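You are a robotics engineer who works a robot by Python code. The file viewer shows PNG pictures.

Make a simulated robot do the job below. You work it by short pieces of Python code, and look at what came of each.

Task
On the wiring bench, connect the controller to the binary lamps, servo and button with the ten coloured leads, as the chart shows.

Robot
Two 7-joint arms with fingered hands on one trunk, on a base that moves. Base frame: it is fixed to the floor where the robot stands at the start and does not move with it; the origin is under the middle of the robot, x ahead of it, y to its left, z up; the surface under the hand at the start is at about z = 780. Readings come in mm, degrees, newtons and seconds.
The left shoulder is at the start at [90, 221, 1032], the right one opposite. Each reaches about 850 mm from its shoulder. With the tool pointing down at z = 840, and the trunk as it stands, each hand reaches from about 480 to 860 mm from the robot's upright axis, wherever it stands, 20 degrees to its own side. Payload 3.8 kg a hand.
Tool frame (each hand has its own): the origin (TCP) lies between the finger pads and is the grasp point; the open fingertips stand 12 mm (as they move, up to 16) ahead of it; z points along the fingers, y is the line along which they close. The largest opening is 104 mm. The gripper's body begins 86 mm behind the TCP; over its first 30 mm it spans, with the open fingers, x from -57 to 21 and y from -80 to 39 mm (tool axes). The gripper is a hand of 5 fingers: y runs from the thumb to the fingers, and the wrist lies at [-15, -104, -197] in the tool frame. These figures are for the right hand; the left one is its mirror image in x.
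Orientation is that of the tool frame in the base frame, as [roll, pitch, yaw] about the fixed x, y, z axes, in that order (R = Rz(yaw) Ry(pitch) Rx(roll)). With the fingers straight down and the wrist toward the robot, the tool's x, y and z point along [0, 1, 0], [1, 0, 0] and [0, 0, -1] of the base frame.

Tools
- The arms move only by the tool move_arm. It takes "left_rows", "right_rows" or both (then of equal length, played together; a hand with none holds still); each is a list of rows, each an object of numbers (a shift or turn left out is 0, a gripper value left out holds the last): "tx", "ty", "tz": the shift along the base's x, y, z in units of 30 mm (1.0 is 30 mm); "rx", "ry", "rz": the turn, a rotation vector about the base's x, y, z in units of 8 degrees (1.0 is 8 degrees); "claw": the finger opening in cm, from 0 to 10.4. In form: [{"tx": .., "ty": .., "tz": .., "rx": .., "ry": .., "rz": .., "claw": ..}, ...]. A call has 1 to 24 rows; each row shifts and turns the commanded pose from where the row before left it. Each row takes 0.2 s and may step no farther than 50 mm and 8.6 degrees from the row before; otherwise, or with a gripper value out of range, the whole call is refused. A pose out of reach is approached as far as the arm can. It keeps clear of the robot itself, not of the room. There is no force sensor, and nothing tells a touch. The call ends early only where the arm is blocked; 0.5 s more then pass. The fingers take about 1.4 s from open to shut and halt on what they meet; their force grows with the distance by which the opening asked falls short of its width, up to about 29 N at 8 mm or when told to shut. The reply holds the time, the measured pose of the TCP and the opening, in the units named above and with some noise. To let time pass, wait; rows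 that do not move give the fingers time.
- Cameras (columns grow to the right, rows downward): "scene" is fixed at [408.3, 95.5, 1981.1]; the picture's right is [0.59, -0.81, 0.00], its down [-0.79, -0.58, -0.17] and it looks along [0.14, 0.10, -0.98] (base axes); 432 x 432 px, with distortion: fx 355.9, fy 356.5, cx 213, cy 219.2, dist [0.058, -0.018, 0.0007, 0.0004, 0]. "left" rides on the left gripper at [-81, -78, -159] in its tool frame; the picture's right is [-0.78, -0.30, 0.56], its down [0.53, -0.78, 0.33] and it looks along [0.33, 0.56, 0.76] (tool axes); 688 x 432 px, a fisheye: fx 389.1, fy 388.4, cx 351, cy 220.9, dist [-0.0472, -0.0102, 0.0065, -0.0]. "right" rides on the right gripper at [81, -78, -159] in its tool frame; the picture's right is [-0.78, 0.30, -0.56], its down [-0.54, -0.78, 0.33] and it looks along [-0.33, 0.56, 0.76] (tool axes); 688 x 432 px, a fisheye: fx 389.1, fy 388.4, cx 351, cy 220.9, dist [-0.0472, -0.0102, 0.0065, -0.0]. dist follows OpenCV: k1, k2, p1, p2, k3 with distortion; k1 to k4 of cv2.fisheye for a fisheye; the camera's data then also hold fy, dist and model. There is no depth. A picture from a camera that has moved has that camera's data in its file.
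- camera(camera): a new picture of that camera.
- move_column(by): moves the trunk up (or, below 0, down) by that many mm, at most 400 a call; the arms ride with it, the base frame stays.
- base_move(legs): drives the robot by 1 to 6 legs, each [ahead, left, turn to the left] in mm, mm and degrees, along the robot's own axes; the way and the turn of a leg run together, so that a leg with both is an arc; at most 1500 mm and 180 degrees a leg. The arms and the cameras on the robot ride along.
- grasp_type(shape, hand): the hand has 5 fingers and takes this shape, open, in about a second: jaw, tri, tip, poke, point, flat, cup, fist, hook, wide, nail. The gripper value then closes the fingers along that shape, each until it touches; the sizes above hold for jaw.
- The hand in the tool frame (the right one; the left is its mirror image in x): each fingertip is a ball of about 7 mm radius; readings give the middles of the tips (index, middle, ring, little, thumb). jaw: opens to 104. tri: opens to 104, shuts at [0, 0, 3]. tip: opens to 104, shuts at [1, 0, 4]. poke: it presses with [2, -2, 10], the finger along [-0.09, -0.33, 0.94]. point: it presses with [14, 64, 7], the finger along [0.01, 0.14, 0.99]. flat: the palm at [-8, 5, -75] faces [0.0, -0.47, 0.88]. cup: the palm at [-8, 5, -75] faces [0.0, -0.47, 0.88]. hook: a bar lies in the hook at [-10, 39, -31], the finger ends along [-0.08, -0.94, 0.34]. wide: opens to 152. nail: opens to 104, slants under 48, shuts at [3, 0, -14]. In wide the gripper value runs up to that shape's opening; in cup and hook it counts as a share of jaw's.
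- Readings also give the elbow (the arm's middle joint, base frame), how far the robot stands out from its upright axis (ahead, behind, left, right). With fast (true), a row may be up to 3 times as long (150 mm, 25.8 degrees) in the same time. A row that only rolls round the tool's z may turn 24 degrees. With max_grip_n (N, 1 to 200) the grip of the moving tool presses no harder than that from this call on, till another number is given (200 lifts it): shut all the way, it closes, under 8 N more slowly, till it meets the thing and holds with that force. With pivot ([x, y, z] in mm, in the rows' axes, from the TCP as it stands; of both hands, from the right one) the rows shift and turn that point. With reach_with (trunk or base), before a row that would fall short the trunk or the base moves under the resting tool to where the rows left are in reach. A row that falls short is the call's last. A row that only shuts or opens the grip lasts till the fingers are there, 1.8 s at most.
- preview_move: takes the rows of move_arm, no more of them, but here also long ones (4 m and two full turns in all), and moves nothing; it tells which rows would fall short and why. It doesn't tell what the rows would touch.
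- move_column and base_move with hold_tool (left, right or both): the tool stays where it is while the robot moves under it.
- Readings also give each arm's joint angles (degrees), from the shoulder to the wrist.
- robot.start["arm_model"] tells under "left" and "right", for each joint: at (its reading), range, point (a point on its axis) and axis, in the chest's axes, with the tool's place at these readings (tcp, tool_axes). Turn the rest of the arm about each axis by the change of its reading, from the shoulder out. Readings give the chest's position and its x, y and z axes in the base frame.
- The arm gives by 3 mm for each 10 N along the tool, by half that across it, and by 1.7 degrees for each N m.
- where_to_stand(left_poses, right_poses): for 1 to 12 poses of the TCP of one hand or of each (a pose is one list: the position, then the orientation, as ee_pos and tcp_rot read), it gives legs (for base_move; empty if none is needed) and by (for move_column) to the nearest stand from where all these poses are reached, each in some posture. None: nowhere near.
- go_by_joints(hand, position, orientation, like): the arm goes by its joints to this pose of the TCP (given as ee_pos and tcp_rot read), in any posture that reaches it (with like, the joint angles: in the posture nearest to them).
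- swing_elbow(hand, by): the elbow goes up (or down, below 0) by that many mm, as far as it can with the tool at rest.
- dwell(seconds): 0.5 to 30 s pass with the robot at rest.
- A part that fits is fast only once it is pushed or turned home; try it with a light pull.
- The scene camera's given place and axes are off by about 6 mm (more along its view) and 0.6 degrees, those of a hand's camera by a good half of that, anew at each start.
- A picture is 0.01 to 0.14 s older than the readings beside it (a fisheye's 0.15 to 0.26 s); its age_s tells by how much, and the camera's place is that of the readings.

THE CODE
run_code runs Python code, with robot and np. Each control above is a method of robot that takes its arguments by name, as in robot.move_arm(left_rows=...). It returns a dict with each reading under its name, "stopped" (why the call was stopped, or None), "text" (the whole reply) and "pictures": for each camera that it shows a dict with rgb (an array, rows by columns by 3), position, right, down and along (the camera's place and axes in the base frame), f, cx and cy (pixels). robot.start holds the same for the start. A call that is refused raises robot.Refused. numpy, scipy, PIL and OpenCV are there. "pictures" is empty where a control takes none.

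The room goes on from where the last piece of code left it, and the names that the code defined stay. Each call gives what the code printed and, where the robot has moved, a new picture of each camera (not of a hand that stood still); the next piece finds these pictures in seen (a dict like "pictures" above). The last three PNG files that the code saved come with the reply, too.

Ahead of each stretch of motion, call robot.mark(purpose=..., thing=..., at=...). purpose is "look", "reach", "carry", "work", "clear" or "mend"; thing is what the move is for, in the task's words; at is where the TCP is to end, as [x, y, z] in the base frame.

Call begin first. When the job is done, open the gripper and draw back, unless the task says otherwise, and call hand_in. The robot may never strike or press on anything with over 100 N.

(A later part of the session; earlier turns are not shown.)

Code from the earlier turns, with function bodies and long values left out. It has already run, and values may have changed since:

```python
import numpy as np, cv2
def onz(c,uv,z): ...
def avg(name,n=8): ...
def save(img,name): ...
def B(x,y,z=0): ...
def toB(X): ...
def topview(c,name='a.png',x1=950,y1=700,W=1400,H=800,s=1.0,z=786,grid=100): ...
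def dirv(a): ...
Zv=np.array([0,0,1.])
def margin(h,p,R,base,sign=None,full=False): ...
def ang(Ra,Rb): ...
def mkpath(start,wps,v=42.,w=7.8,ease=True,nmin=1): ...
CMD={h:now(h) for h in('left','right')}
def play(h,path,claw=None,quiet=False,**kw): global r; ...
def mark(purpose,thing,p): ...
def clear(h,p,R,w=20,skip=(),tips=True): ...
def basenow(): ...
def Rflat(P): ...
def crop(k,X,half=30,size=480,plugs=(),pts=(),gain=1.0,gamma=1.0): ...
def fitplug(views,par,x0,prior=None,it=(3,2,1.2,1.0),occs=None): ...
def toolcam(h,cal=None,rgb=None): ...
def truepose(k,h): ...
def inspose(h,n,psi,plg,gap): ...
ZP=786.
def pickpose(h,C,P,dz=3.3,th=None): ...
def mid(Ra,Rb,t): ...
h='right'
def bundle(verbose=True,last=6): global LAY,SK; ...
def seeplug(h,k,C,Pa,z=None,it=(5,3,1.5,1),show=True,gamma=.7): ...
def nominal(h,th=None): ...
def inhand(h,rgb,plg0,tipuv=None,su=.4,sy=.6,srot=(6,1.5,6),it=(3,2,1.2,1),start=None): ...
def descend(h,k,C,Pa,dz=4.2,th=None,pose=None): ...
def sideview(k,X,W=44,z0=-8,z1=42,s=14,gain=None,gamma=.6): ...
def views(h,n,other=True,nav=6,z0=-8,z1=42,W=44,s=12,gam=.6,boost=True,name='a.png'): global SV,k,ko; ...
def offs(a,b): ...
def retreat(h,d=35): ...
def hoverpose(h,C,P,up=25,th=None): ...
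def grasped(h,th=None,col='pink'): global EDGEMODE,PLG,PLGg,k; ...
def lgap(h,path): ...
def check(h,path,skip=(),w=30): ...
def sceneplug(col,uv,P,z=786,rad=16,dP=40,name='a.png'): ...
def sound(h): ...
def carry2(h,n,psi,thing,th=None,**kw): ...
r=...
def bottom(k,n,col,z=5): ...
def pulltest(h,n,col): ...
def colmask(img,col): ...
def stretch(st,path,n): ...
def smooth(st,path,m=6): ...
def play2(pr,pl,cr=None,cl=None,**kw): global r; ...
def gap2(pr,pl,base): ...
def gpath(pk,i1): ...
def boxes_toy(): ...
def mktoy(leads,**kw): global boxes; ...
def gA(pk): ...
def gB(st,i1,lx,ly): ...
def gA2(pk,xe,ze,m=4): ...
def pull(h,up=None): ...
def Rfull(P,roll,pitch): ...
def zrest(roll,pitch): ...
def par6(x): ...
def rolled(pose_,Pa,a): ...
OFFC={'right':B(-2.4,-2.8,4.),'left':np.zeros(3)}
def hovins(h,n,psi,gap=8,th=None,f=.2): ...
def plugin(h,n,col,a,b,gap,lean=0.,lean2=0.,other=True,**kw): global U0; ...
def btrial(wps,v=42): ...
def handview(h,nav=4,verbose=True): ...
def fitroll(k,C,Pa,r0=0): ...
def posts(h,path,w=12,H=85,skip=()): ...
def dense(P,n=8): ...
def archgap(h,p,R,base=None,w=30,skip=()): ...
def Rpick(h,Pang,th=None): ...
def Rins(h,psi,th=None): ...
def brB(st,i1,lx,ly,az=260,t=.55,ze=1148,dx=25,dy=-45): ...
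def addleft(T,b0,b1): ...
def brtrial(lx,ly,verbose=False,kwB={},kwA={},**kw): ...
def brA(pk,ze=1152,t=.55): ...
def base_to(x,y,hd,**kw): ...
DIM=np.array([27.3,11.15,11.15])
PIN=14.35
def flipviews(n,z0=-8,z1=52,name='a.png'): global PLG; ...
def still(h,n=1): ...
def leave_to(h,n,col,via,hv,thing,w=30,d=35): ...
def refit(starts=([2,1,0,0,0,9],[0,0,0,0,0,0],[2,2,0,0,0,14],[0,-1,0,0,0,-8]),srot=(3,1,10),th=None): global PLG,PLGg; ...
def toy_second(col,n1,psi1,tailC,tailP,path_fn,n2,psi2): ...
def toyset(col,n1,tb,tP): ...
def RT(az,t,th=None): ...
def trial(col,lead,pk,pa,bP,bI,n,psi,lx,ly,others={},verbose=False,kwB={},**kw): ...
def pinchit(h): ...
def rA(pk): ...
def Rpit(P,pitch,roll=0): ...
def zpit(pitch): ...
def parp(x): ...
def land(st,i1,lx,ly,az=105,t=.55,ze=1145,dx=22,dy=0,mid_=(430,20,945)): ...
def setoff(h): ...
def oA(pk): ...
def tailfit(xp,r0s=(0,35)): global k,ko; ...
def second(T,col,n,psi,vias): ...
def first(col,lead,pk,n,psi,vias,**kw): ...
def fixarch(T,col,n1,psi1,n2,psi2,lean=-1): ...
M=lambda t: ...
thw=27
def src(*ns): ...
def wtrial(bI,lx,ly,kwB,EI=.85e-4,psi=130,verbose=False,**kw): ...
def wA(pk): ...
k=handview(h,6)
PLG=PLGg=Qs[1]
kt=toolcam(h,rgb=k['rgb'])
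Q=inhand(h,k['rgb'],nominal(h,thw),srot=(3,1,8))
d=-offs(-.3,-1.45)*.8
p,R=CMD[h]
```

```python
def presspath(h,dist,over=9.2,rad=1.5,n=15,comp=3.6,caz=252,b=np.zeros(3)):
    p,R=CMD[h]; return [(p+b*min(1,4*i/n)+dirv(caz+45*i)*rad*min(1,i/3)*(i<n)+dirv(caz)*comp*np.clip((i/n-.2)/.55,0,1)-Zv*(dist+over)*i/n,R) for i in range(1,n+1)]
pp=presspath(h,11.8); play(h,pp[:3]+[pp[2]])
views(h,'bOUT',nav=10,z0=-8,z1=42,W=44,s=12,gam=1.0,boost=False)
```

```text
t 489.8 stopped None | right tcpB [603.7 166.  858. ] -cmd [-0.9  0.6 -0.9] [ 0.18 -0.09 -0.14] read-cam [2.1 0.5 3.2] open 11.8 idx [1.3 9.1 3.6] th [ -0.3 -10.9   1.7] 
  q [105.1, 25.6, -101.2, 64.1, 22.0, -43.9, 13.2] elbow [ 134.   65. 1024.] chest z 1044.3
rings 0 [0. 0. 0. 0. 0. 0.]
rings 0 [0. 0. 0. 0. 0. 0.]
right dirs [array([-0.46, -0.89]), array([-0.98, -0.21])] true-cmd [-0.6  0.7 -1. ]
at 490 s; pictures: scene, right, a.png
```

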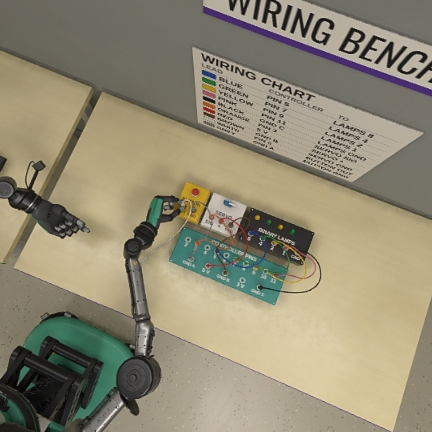

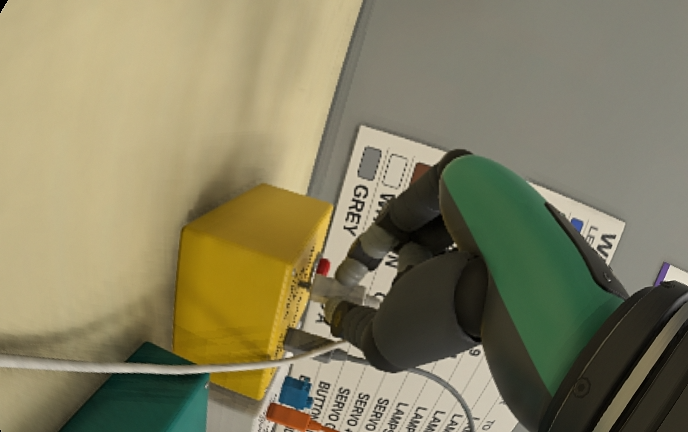

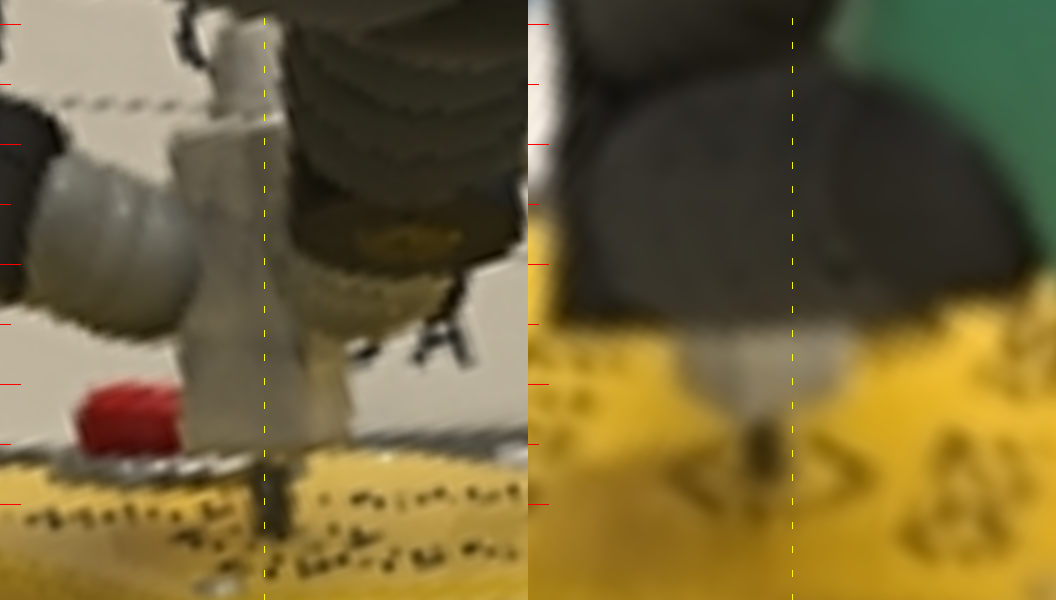

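```python
play(h,pp[3:]+[pp[-1]])
views(h,'bOUT',nav=10,z0=-8,z1=42,W=44,s=12,gam=1.0,boost=False)
a0=sideview(k,SK['bOUT']*.5+SK['bGND']*.5,84,-10,40,11,gamma=.8)[0]; save(a0,'b.png')
```

```text
t 492.5 stopped None | right tcpB [602.  165.2 851.5] -cmd [-0.   3.9  9.4] [-0.04 -0.59  0.36] read-cam [ 0.2 -0.6 -0.3] open 12.6 idx [ 2.2 11.5  2.8] th [-1.1 -8.9  0.5] 
  q [103.8, 26.2, -100.9, 64.5, 19.5, -43.4, 14.6] elbow [ 132.   60. 1014.] chest z 1044.4
rings 0 [0. 0. 0. 0. 0. 0.]
rings 0 [0. 0. 0. 0. 0. 0.]
right dirs [array([-0.45, -0.89]), array([-0.98, -0.21])] true-cmd [-0.2  2.4  4.1]
at 493 s; pictures: scene, right, a.png, b.png
```

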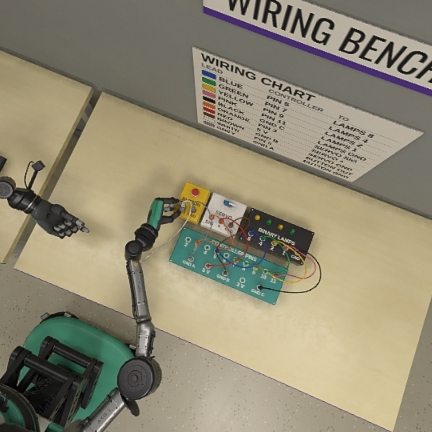

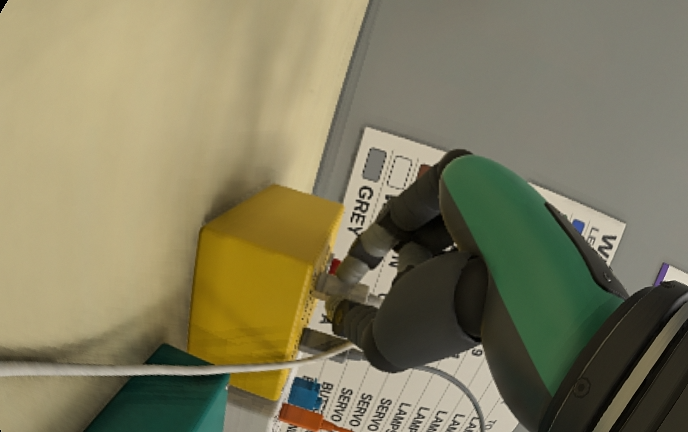

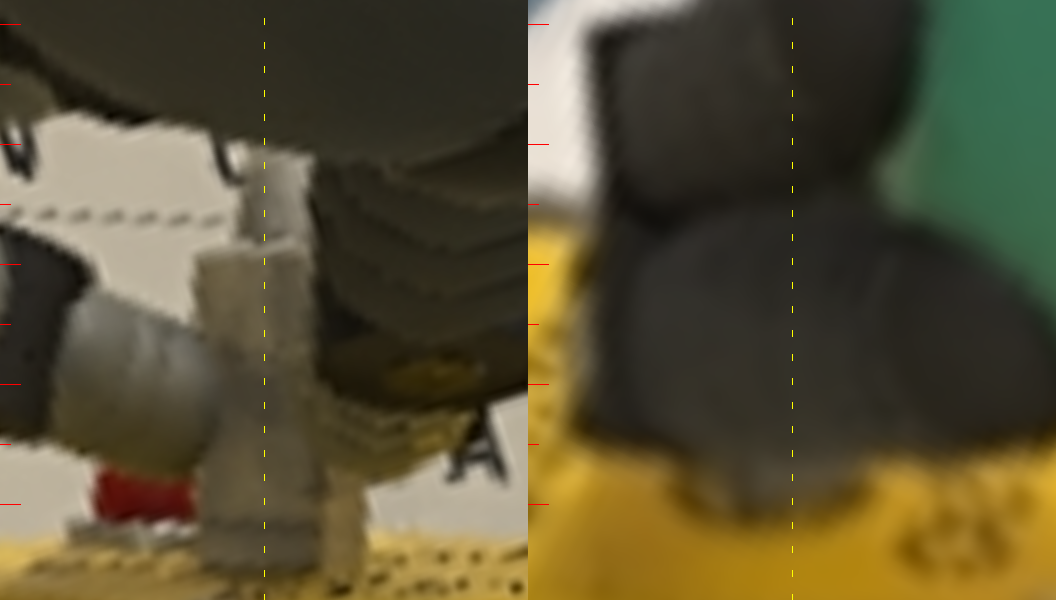

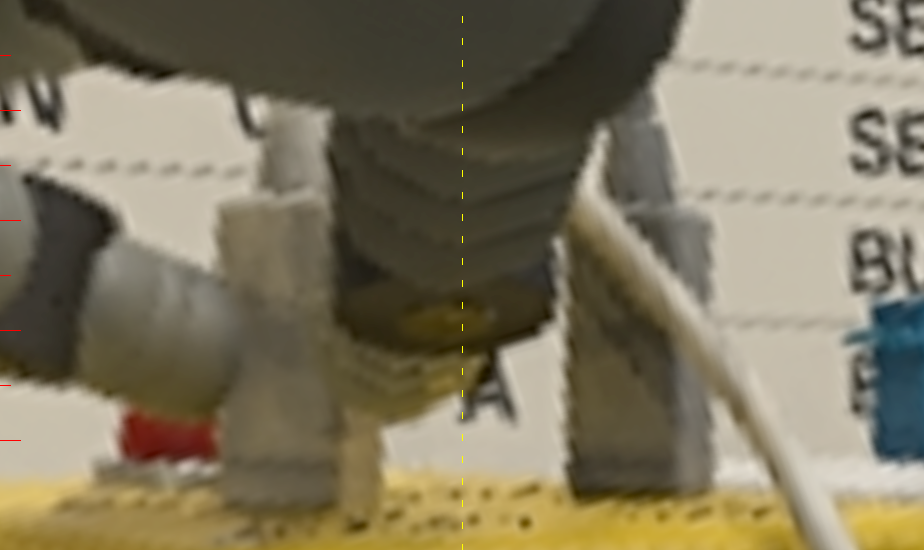

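```python
zc=k['position'][2]-SK['bOUT'][2]; D=[np.linalg.norm((SK[n]-k['position'])[:2]) for n in('bOUT','bGND')]; print('horizon row',(40-zc)*11,D)
pull(h,up=13.5); still(h)
views(h,'bOUT',nav=10,z0=-8,z1=42,W=44,s=12,gam=1.0,boost=False)
a1=sideview(k,SK['bOUT']*.5+SK['bGND']*.5,84,-10,40,11,gamma=.8)[0]; save(np.vstack([a0,a1]),'b.png')
```

```text
horizon row 356.449246567067 [np.float64(200.77734241969193), np.float64(219.14276680177437)]
t 493.4 stopped None | right tcpB [603.  164.1 853.1] -cmd [ 0.3  0.7 -2.6] [-0.01  0.13  0.13] read-cam [0.5 0.6 0.6] open 12.6 idx [0.4 9.4 3.3] th [ 1.7 -9.9  1.3] 
  q [104.5, 26.2, -100.7, 64.7, 21.4, -43.9, 12.9] elbow [ 133.   59. 1017.] chest z 1044.0
rings 0 [0. 0. 0. 0. 0. 0.]
rings 0 [0. 0. 0. 0. 0. 0.]
right dirs [array([-0.45, -0.89]), array([-0.98, -0.2 ])] true-cmd [ 0.1  0.7 -1.7]
at 494 s; pictures: scene, right, a.png, b.png
```

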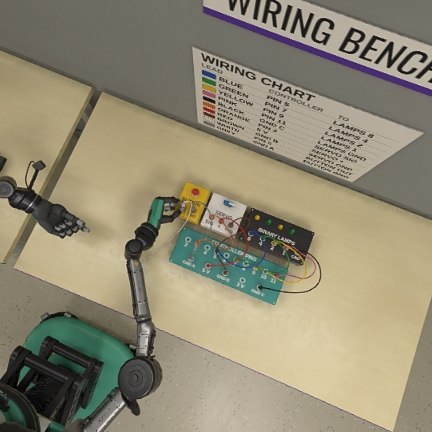

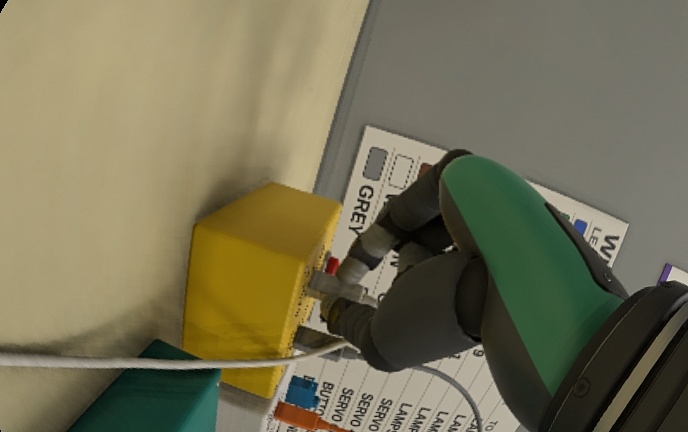

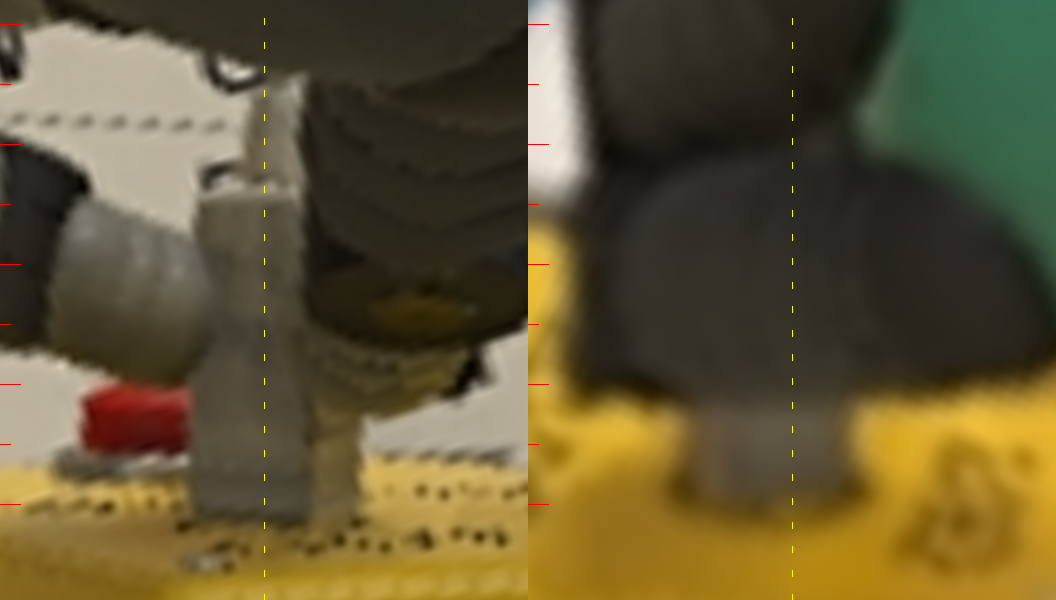

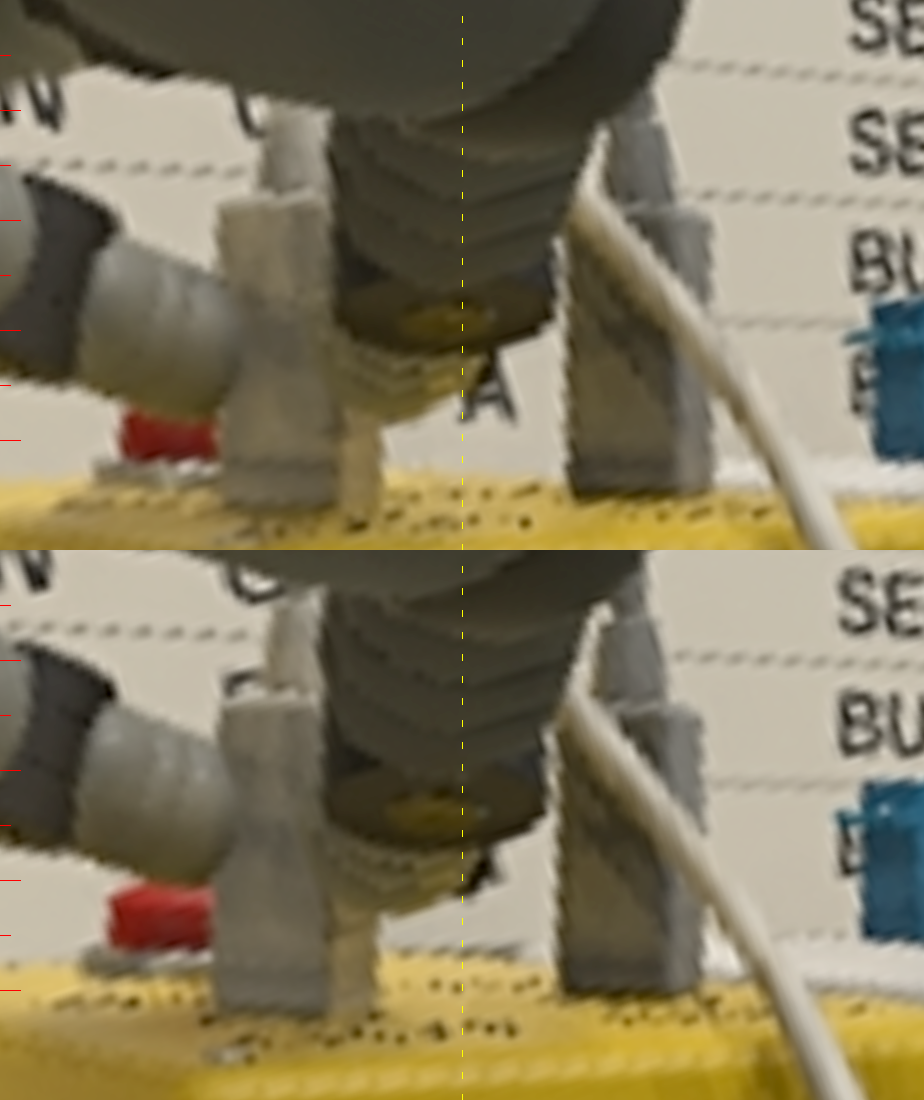

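```python
ks=avg('scene',10); topview(ks,'a.png',x1=720,y1=460,W=560,H=520,s=2.0,grid=50)
kl=handview('left',8); save(kl['rgb'],'b.png')
```

```text
rings 0 [0. 0. 0. 0. 0. 0.]
at 494 s; pictures: a.png, b.png
```

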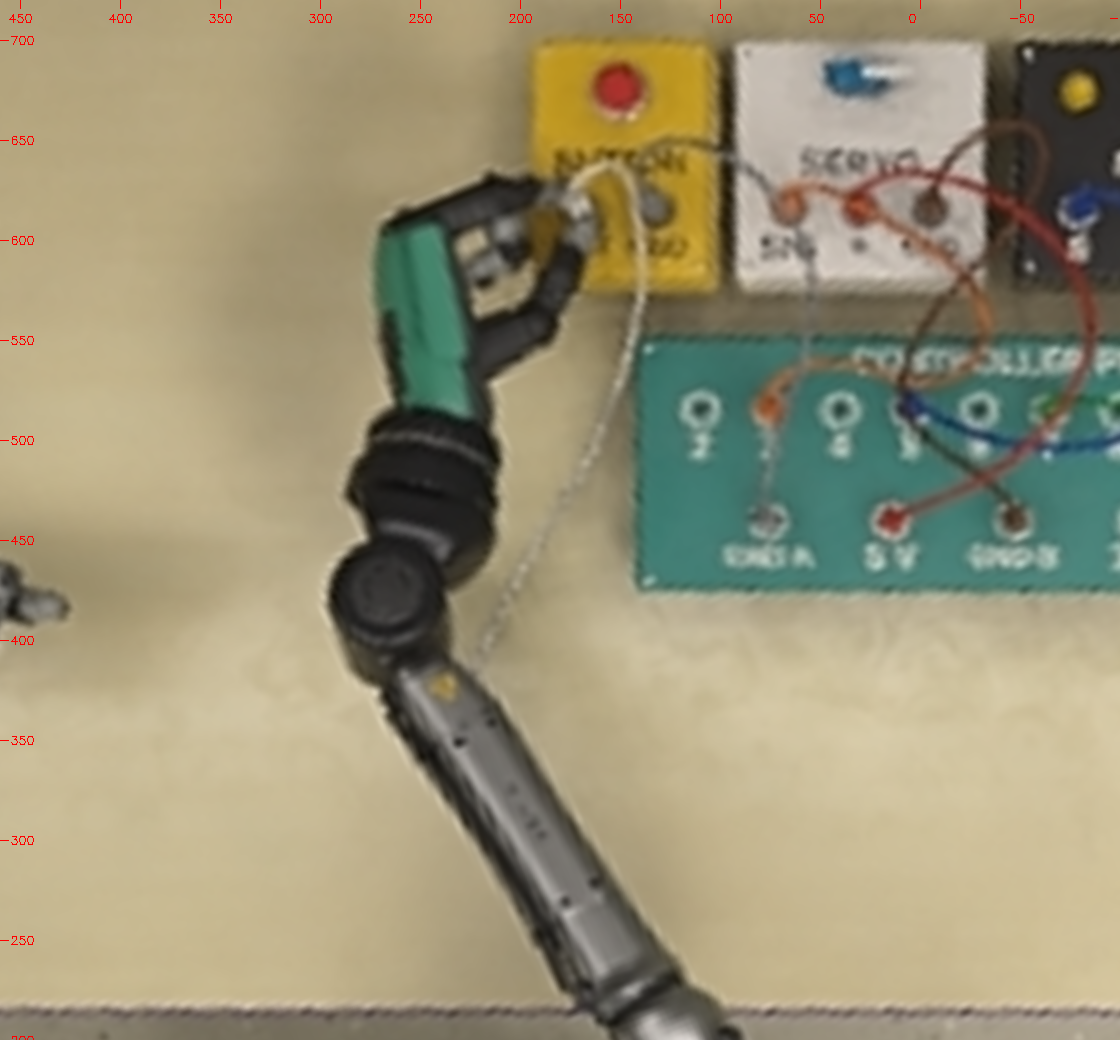

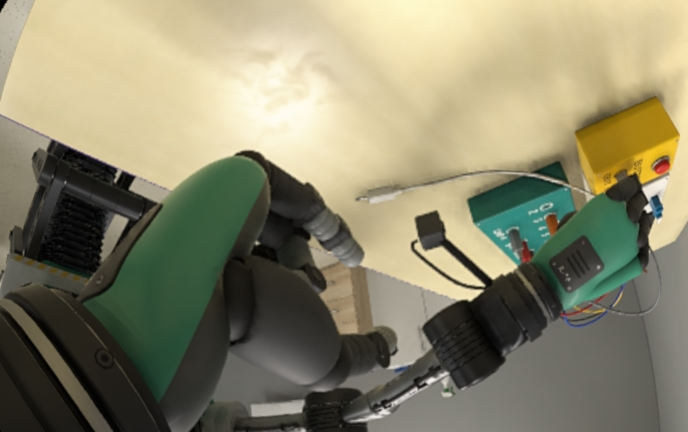

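```python
Ct=onz(kl,np.array([380.,195.5]),786); tp=onz(kl,np.array([357.,200.]),786); cb=onz(kl,np.array([402.,189.5]),786); print(toB(Ct).round(),toB(tp).round(),toB(cb).round())
v=toB(tp)-toB(cb); Pt=np.degrees(np.arctan2(v[1],v[0])); print(Pt)
EDGEMODE='chroma'; b=toB(Ct)
x,sd,e,n=fitplug([kl],lambda x:(B(x[0],x[1],ZP),Rflat(x[2]),DIM),[b[0],b[1],Pt],it=(4,2.5,1.5,1)); print(x,sd,e,n)
Q_=(B(x[0],x[1],ZP),Rflat(x[2]))
save(np.hstack([crop(kl,Ct,45,600,plugs=[Q_],gamma=1.4),crop(kl,Ct,45,600,gamma=1.4)]),'a.png')
```

```text
[359. 229. 786.] [337. 240. 786.] [383. 222. 786.]
158.67950145526325
[361.01784565 230.2178487  157.35776666] [0.96219151 0.45272443 2.4480547 ] 0.1496278500482202 19
at 494 s; pictures: a.png
```

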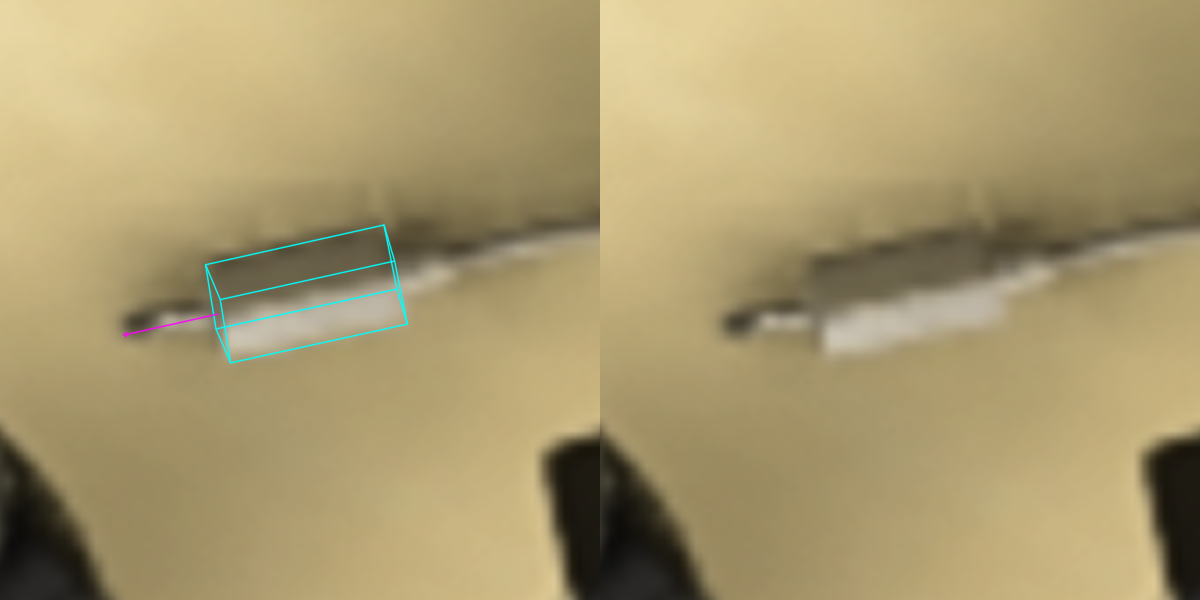

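```python
TH=36; Ct=B(360,230,786); Pt=155
for th_ in (36,32,28):
    pq=pickpose(h,Ct,Pt,4.,th_); print(th_,clear(h,*pq,30),archgap(h,*pq),int(margin(h,*pq,basenow(),-1)),lgap(h,[pq]))
hv=hoverpose(h,Ct,Pt,26,36)
rt=retreat(h,35); print(toB(rt[0]).round(),toB(hv[0]).round(),ang(rt[1],hv[1]))
for via in ([(B(500,215,885),.3),(B(410,230,865),.72)],[(B(510,225,880),.3),(B(420,240,860),.7)]):
    path=mkpath(CMD[h],[rt]+[(p,mid(rt[1],hv[1],t)) for p,t in via]+[hv])
    print([(toB(p).round().astype(int).tolist(),clear(h,p,R,30,skip=('bOUT',))[0],archgap(h,p,R)[0][0]) for p,R in path]); print(check(h,path,skip=('bOUT',)))
```

```text
36 [(2.3, 'table', 5), (25.4, 'ctrl', 21), (26.8, 'plugGA', 22)] [(4, 'grey', 23), (47, 'red', 23)] 29 138
32 [(2.3, 'table', 5), (32.1, 'ctrl', 21), (36.7, 'plugGA', 22)] [(18, 'grey', 23), (58, 'red', 23)] 33 135
28 [(2.3, 'table', 5), (38.7, 'ctrl', 21), (46.7, 'plugGA', 22)] [(32, 'grey', 23), (70, 'red', 23)] 36 133
[582. 187. 876.] [362. 221. 818.] 101.6275848627696
[([593, 176, 867], (22.5, 'btn', 5), 35), ([571, 193, 878], (36.8, 'btn', 5), 62), ([550, 202, 882], (45.1, 'btn', 0), 83), ([530, 208, 884], (55.6, 'btn', 0), 103), ([511, 213, 885], (69.1, 'btn', 0), 118), ([493, 217, 885], (83.4, 'btn', 0), 118), ([476, 220, 884], (86.6, 'ctrl', 5), 121), ([460, 224, 881], (87.0, 'ctrl', 5), 125), ([445, 227, 877], (85.0, 'table', 0), 129), ([430, 229, 873], (80.6, 'table', 0), 123), ([416, 230, 867], (75.7, 'table', 0), 114), ([402, 230, 861], (69.8, 'table', 0), 99), ([389, 228, 851], (60.1, 'table', 0), 79), ([377, 226, 837], (47.6, 'table', 0), 57), ([366, 223, 822], (33.1, 'table', 5), 30), ([362, 221, 818], (28.3, 'table', 5), 21)]
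rows 16 clear (22.5, 'btn', 5, 0) other arm 89 margin 28
every row is in reach
True
[([593, 176, 867], (22.8, 'btn', 5), 34), ([572, 195, 877], (35.3, 'btn', 5), 63), ([554, 207, 878], (45.4, 'btn', 0), 83), ([537, 216, 879], (55.1, 'btn', 0), 102), ([520, 222, 880], (67.1, 'btn', 0), 118), ([503, 227, 880], (80.1, 'btn', 0), 130), ([486, 231, 878], (86.3, 'table', 0), 131), ([470, 234, 875], (83.1, 'table', 0), 134), ([453, 237, 871], (79.0, 'table', 0), 134), ([437, 239, 866], (74.2, 'table', 0), 126), ([422, 240, 861], (69.2, 'table', 0), 115), ([407, 239, 854], (63.0, 'table', 0), 98), ([393, 236, 845], (54.5, 'table', 0), 78), ([379, 230, 834], (44.1, 'table', 0), 56), ([366, 224, 822], (32.2, 'table', 5), 29), ([362, 221, 818], (28.3, 'table', 5), 21)]
rows 16 clear (22.8, 'btn', 5, 0) other arm 87 margin 28
every row is in reach
True
at 494 s; pictures: scene
```

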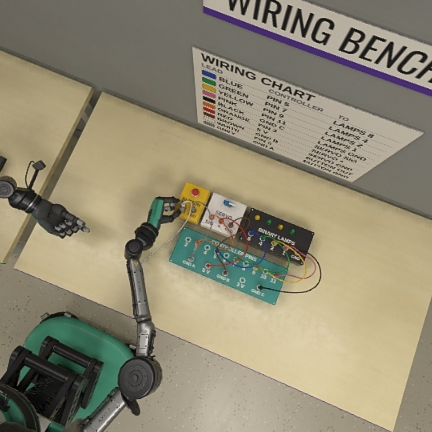

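```python
for th_ in (36,33,30):
    TH=th_
    for psi in (115,122,130,138):
        q=inspose(h,'2',psi,nominal(h,th_),-14); print(th_,psi,clear(h,*q,12),clear(h,*q,28)[0],posts(h,[q],28),int(margin(h,*q,basenow(),-1)),lgap(h,[q]))
TH=36
```

```text
36 115 [(10.0, 'ctrl', 0), (18.3, 'plug3', 5), (32.3, 'btn', 2)] (10.0, 'ctrl', 0) (26.5, '3', 5, 0) 49 138
36 122 [(10.0, 'ctrl', 0), (16.7, 'plug3', 5), (29.8, 'plugGA', 7)] (10.0, 'ctrl', 0) (24.0, '3', 5, 0) 55 162
36 130 [(10.0, 'ctrl', 0), (14.9, 'plug3', 5), (24.6, 'plugGA', 7)] (10.0, 'ctrl', 0) (21.2, '3', 5, 0) 52 188
36 138 [(10.0, 'ctrl', 0), (13.2, 'plug3', 5), (19.4, 'plugGA', 7)] (9.6, 'plug3', 5) (18.3, '3', 5, 0) 51 195
33 115 [(10.0, 'ctrl', 0), (18.3, 'plug3', 5), (32.2, 'btn', 2)] (10.0, 'ctrl', 0) (26.5, '3', 5, 0) 48 140
33 122 [(10.0, 'ctrl', 0), (16.7, 'plug3', 5), (30.5, 'plugGA', 7)] (10.0, 'ctrl', 0) (24.1, '3', 5, 0) 54 164
33 130 [(10.0, 'ctrl', 0), (14.9, 'plug3', 5), (25.1, 'plugGA', 7)] (10.0, 'ctrl', 0) (21.2, '3', 5, 0) 51 184
33 138 [(10.0, 'ctrl', 0), (13.2, 'plug3', 5), (19.7, 'plugGA', 7)] (9.6, 'plug3', 5) (18.3, '3', 5, 0) 50 192
30 115 [(10.0, 'ctrl', 0), (18.3, 'plug3', 5), (32.0, 'btn', 2)] (10.0, 'ctrl', 0) (26.5, '3', 5, 0) 48 136
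30 122 [(10.0, 'ctrl', 0), (16.7, 'plug3', 5), (31.1, 'plugGA', 7)] (10.0, 'ctrl', 0) (24.1, '3', 5, 0) 53 160
30 130 [(10.0, 'ctrl', 0), (15.0, 'plug3', 5), (25.6, 'plugGA', 7)] (10.0, 'ctrl', 0) (21.2, '3', 5, 0) 50 181
30 138 [(10.0, 'ctrl', 0), (13.2, 'plug3', 5), (20.2, 'plugGA', 7)] (9.6, 'plug3', 5) (18.3, '3', 5, 0) 49 190
at 494 s; pictures: none, as the robot has not moved
```

```python
thw=34; TH=34
hv=hoverpose(h,Ct,Pt,28,thw); hv=(hv[0]-OFFC[h],hv[1])
ok=leave_to(h,'bOUT','white',[(B(505,220,884),.3),(B(415,236,866),.72)],hv,'white lead, free plug')
setoff(h); print(ok,toB(OFFC[h]).round(1))
k=handview(h,6); save(crop(k,Ct,45,640,gamma=1.0),'b.png')
```

```text
arches [35, 64, 87, 106, 124, 125, 128, 132, 131, 122, 109, 88, 65, 39, 30]
rows 15 clear (23.2, 'btn', 5, 0) other arm 88 margin 29
every row is in reach
t 495.4 stopped None | right tcpB [603.8 162.8 856.5] -cmd [ 1.1 -0.6  0.9] [0.01 0.03 0.02] read-cam [1.3 1.3 0.1] open 29.7 idx [ 0.4 21.8  4.5] th [ -0.4 -23.7   3.1] 
  q [104.5, 26.2, -100.6, 64.6, 21.4, -43.9, 12.9] elbow [ 133.   59. 1017.] chest z 1044.2
t 499.0 stopped None | right tcpB [363.5 220.7 821. ] -cmd [1.3 0.6 0.2] [ 0.19 -0.3   0.17] read-cam [ 0.4 -0.1 -0.5] open 29.4 idx [ 0.4 21.8  4.5] th [ -0.4 -23.7   3.1] 
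  q [94.6, 36.0, -76.7, 54.8, 127.2, -87.2, -40.3] elbow [105.  18. 986.] chest z 1043.3
True [ 0.8  0.3 -0.3]
rings 0 [0. 0. 0. 0. 0. 0.]
at 499 s; pictures: scene, right, b.png
```

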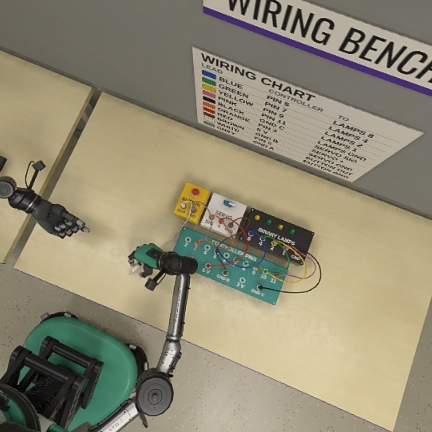

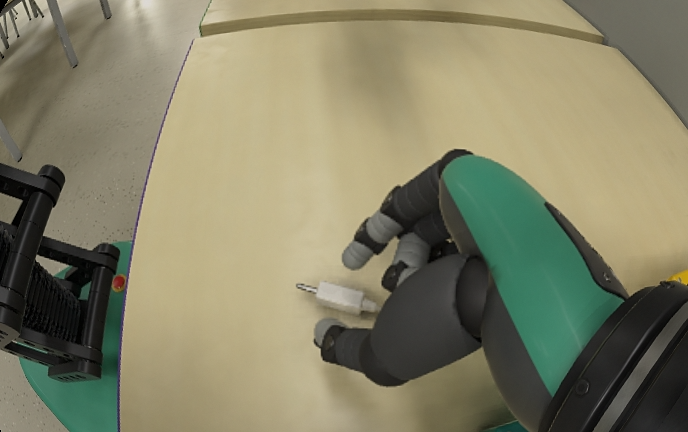

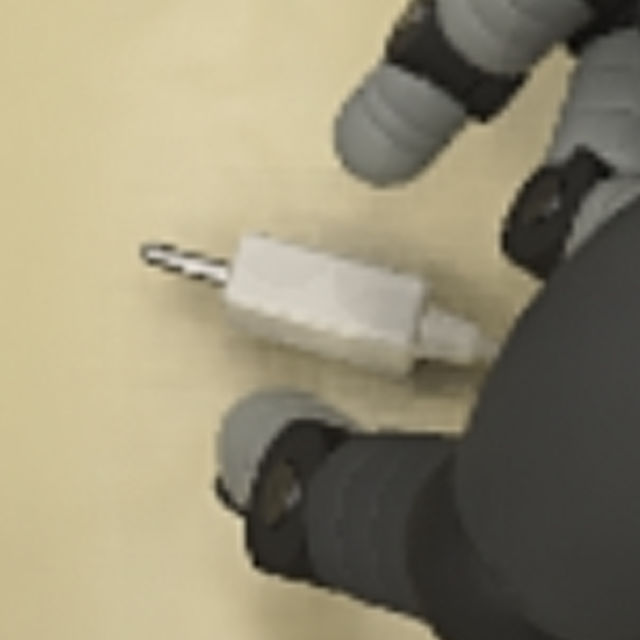

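```python
EDGEMODE='chroma'
C,Pa=seeplug(h,k,Ct,Pt,it=(4,2.5,1.5,1,1),gamma=1.0,show=False)
EDGEMODE='rgb'
C1,P1=seeplug(h,k,C,Pa,it=(1.5,1,1),gamma=1.0,show=False)
ko=handview('left',8)
save(np.hstack([crop(k,C,32,520,plugs=[(C,Rflat(Pa))],gamma=1.),crop(k,C1,32,520,plugs=[(C1,Rflat(P1))],gamma=1.),crop(ko,C,45,520,plugs=[(C,Rflat(Pa))],gamma=1.3)]),'a.png')
```

```text
plug [360.9 232.5 156.2] [0.1  0.08 0.67] 0.34 55
plug [361.3 232.2 156.4] [0.16 0.08 0.4 ] 0.2 69
rings 0 [0. 0. 0. 0. 0. 0.]
at 499 s; pictures: a.png
```

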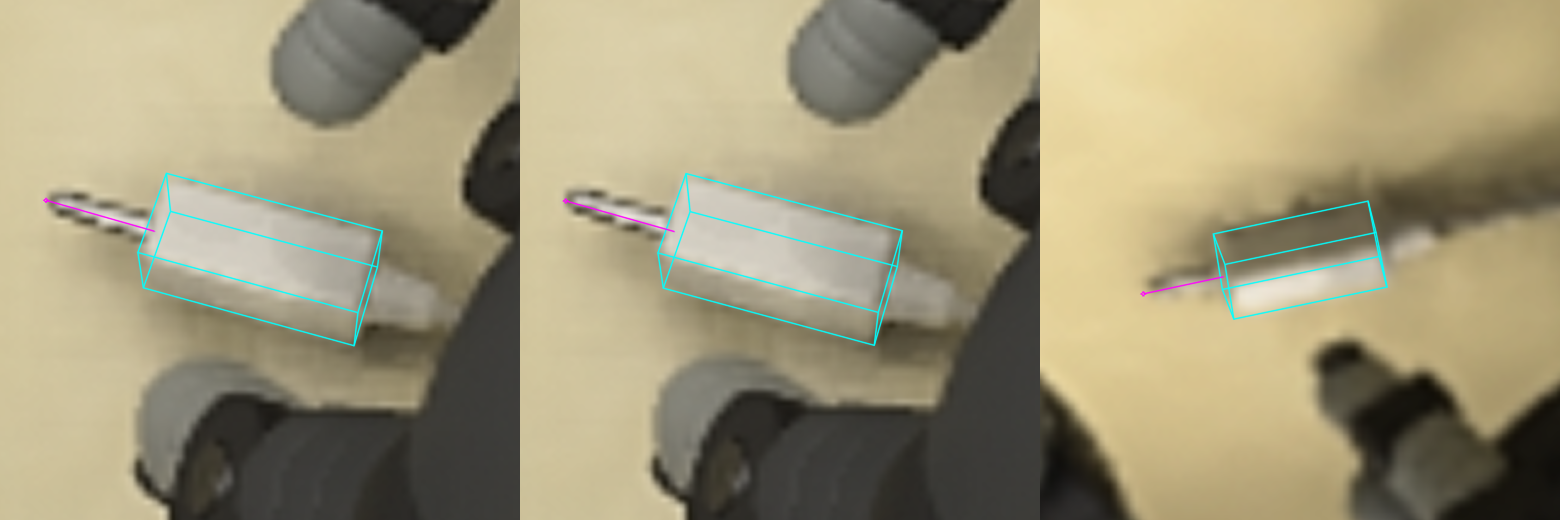

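```python
C=(C+C1)/2; Pa=156.3
descend(h,k,C,Pa+1.2,dz=4.0,th=thw)
pinchit(h); grasped(h,thw,'white'); sound(h)
```

```text
t 500.5 stopped None | right tcpB [366.1 230.9 793.6] -cmd [0.7 0.6 1.8] [ 0.32 -0.03 -0.07] read-cam [ 1.2 -0.8 -0.8] open 29.4 idx [ 0.4 21.8  4.5] th [ -0.4 -23.7   3.1] 
  q [92.5, 31.8, -76.8, 49.4, 126.0, -87.9, -44.4] elbow [116.  37. 972.] chest z 1043.3
t 502.3 stopped None | right tcpB [366.  230.9 793.5] -cmd [0.7 0.6 1.7] [ 0.31 -0.01 -0.06] read-cam [ 1.2 -0.7 -0.8] open 4.6 idx [0.3 7.7 3.6] th [  0.4 -12.8   3.3] 
  q [92.5, 31.8, -76.8, 49.5, 126.0, -87.9, -44.4] elbow [116.  37. 972.] chest z 1043.3
rings 0 [0. 0. 0. 0. 0. 0.]
inhand [-0.1  2.   0.   7.  -0.   3.6] res 0.13 28
plug [360.1 230.5 786.8] tips z 789.7 790.0
sound True [-0.1 20.5  0.3]
at 502 s; pictures: scene, right, a.png
```

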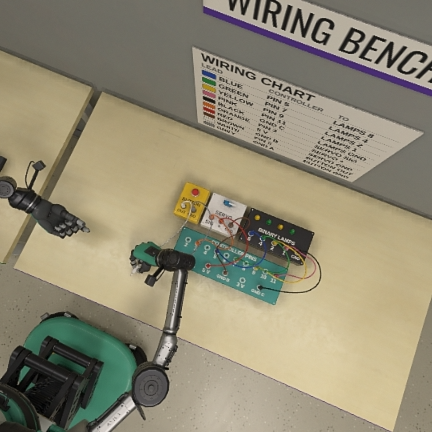

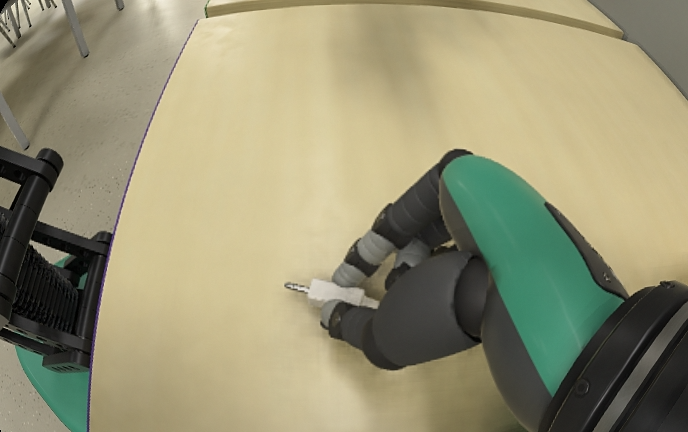

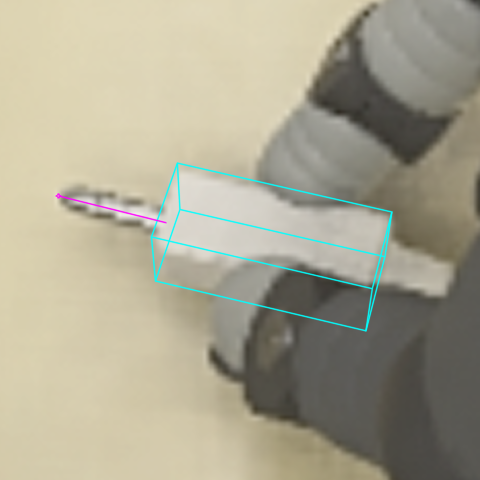

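```python
print(r['text'][:1500])
o=robot.camera(camera='right'); print(o['text'][:1200])
ko=handview('left',8); k=handview(h,8); kt=toolcam(h,rgb=k['rgb'])
save(np.hstack([crop(kt,PLG[0]+PLG[1][:,0]*4,30,640,gamma=.9),crop(ko,C,45,640,gamma=1.)]),'a.png')
```

```text
clock: 502.3
left_ee_pos: [311.4, 487.7, 935.1]
left_tcp_rot: [-88.6, -13.5, -168.2]
left_opening: 35.2
left_shape: tip
left_fingertips: [[-0.6, 25.2, 4.2], [8.7, -4.4, -46.6], [25.0, -6.9, -54.8], [36.9, -7.2, -61.7], [0.5, -26.6, 3.1]]
left_joint angles: [-66.0, 146.5, 77.6, 64.5, 154.2, -70.5, 114.4]
left_elbow: [-39.3, 757.6, 1059.0]
right_ee_pos: [296.8, 315.8, 792.7]
right_tcp_rot: [180.0, -34.1, 172.0]
right_opening: 4.6
right_shape: tip
right_fingertips: [[0.3, 7.7, 3.6], [-9.6, -3.0, -53.2], [-25.3, -6.8, -61.9], [-35.7, -8.0, -66.2], [0.4, -12.8, 3.3]]
right_joint angles: [92.5, 31.8, -76.8, 49.5, 126.0, -87.9, -44.4]
right_elbow: [102.5, 65.5, 971.8]
right joints allow a turn about the tool's z of: [160.0, -20.0]
trunk travel left (down, up): [-125.0, 332.0]
robot x, y, heading: [-311.2, 334.9, 11.9]
stands out: [718.0, 386.0, 430.0, 417.0]
chest position: [-257.3, 347.3, 1043.3]
chest axes: [[0.9384, 0.1971, -0.284], [-0.2056, 0.9786, 0.0], [0.2779, 0.0584, 0.9588]]
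taken
rings 0 [0. 0. 0. 0. 0. 0.]
rings 0 [0. 0. 0. 0. 0. 0.]
at 502 s; pictures: a.png
```

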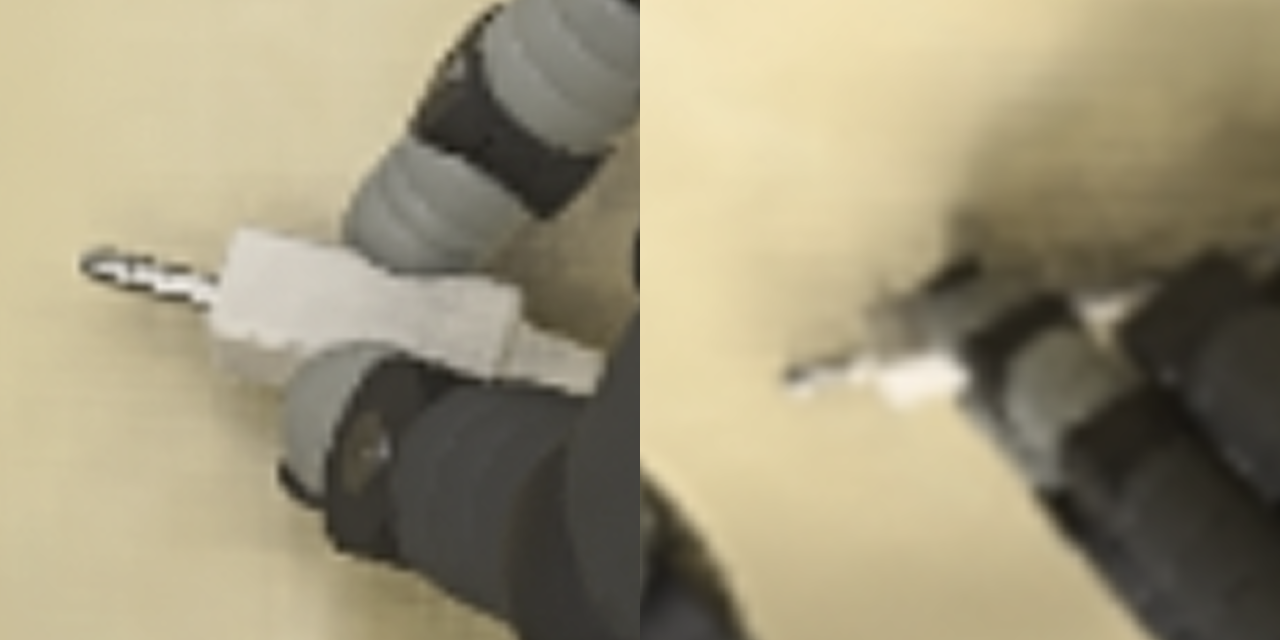

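```python
pk=CMD[h]; i2=hovins(h,'2',125,9,thw,f=.4); M_=lambda t:mid(pk[1],i2[1],t)
pc=mkpath(pk,[(pk[0]+B(4,-2,42),M_(.08)),(B(410,205,880),M_(.5)),(i2[0]+B(-38,32,24),M_(.92)),i2],v=36)
print([(toB(p).round().astype(int).tolist(),clear(h,p+OFFC[h],R,12)[0],archgap(h,p,R)[0][:2]) for p,R in pc]); print(check(h,pc,w=12),posts(h,pc))
tipz=[toB(p+OFFC[h]+R@(PLGg[0]+PLGg[1][:,0]*28)).round().astype(int).tolist() for p,R in pc]; print(tipz)
```

```text
[([366, 230, 809], (19.1, 'table', 5), (27, 'grey')), ([370, 228, 837], (46.9, 'table', 0), (64, 'grey')), ([376, 225, 851], (60.1, 'table', 0), (88, 'grey')), ([382, 222, 862], (71.0, 'table', 0), (108, 'grey')), ([390, 217, 871], (79.3, 'table', 0), (119, 'grey')), ([399, 212, 877], (85.0, 'table', 0), (122, 'grey')), ([408, 206, 880], (82.5, 'ctrl', 5), (119, 'grey')), ([417, 200, 881], (76.7, 'ctrl', 5), (115, 'grey')), ([427, 191, 881], (70.7, 'ctrl', 5), (103, 'grey')), ([437, 180, 882], (65.3, 'ctrl', 5), (90, 'grey')), ([449, 168, 882], (61.0, 'ctrl', 5), (75, 'grey')), ([462, 154, 883], (58.2, 'ctrl', 5), (59, 'grey')), ([481, 137, 880], (47.1, 'plugGA', 5), (40, 'grey')), ([504, 118, 864], (25.4, 'plug3', 5), (31, 'grey')), ([511, 112, 859], (17.2, 'plug3', 5), (22, 'orange'))]
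rows 15 clear (17.2, 'plug3', 5, 14) other arm 117 margin 30
every row is in reach
True (23.3, '3', 5, 14)
[[335, 239, 802], [340, 238, 826], [347, 235, 837], [356, 231, 844], [366, 227, 850], [377, 221, 853], [388, 214, 853], [400, 206, 852], [413, 195, 850], [427, 182, 850], [441, 168, 849], [458, 152, 849], [480, 133, 846], [504, 112, 830], [512, 106, 825]]
at 502 s; pictures: scene
```

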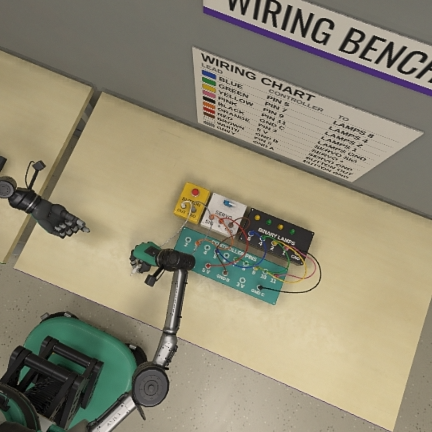

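```python
mark('carry','white lead, to controller socket PIN 2',i2[0])
ok=play(h,pc+[pc[-1]])
setoff(h); print(toB(OFFC[h]).round(1)); views(h,'2',nav=8,gam=.8,boost=False)
```

```text
t 505.8 stopped None | right tcpB [509.5 113.2 859.1] -cmd [-1.   0.8  0.4] [-0.08  0.02  0.25] read-cam [ 1.  -0.5  1.8] open 4.7 idx [0.3 7.7 3.6] th [  1.  -12.5   3.1] 
  q [106.6, 46.4, -98.4, 92.6, 25.2, -55.3, 15.3] elbow [  79.  -24. 1029.] chest z 1042.9
[-0.9  0.3  1. ]
rings 2 [ 1.29 -0.08  0.1  -0.02  0.    0.16]
rings 0 [0. 0. 0. 0. 0. 0.]
right dirs [array([-0.54, -0.84]), array([-1.  ,  0.03])] true-cmd [-0.6  0.8  1.9]
at 506 s; pictures: scene, right, a.png
```

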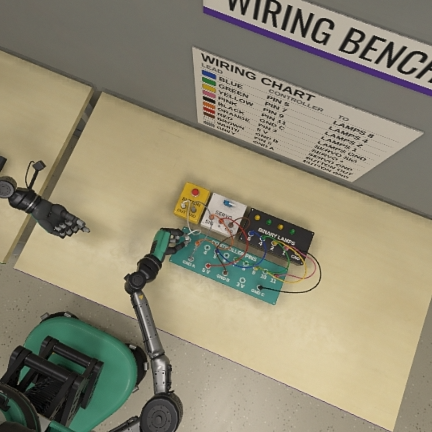

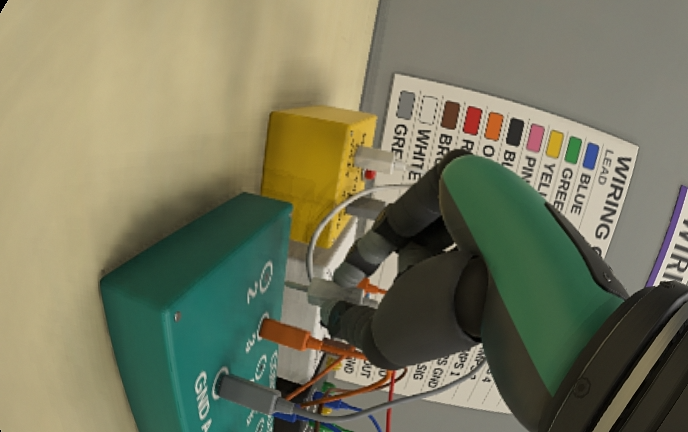

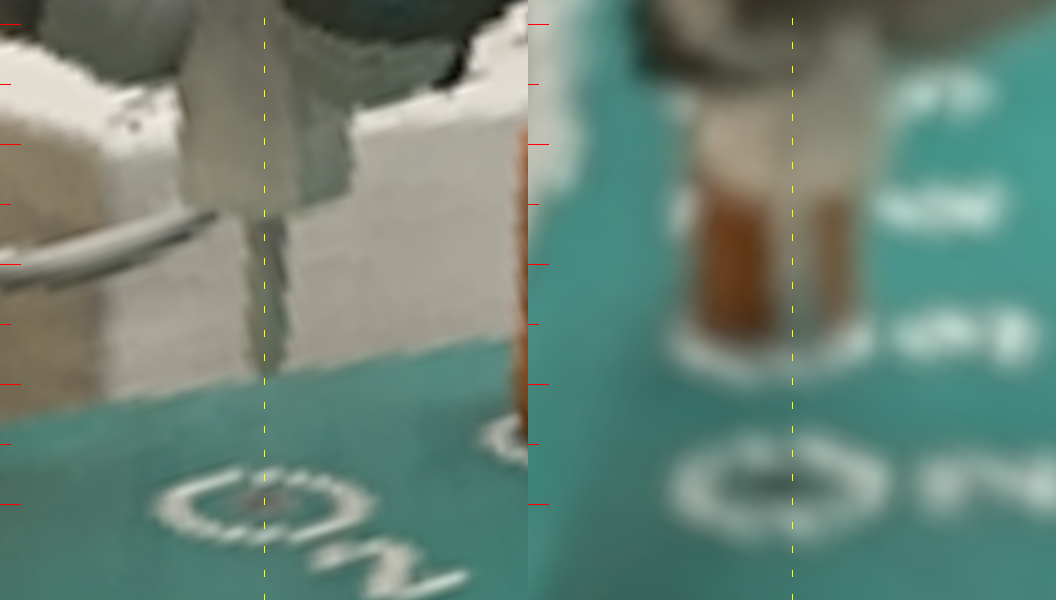

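```python
d=-offs(.25,1.4)*.9; print(toB(d).round(2)); p,R=CMD[h]
mark('work','white lead, plug into socket PIN 2',p+d-Zv*25)
play(h,[(p+d*.5-Zv*3.5,R),(p+d-Zv*6.8,R),(p+d-Zv*7.8,R),(p+d-Zv*7.8,R)])
views(h,'2',nav=10,gam=.8,boost=False)
```

```text
[ 1.25 -0.53 -0.  ]
t 506.8 stopped None | right tcpB [512.  112.3 851.5] -cmd [0.3 0.4 0.7] [-0.07 -0.04  0.29] read-cam [ 0.9 -0.2  0.3] open 4.7 idx [0.3 7.7 3.6] th [  1.  -12.5   3.1] 
  q [105.7, 46.1, -98.4, 91.9, 24.2, -54.8, 15.9] elbow [  81.  -23. 1024.] chest z 1042.9
rings 2 [ 0.77 -0.79  0.99  0.08  0.03  0.05]
rings 0 [0. 0. 0. 0. 0. 0.]
right dirs [array([-0.54, -0.84]), array([-1.  ,  0.03])] true-cmd [1.1 1.1 1.3]
at 507 s; pictures: scene, right, a.png
```

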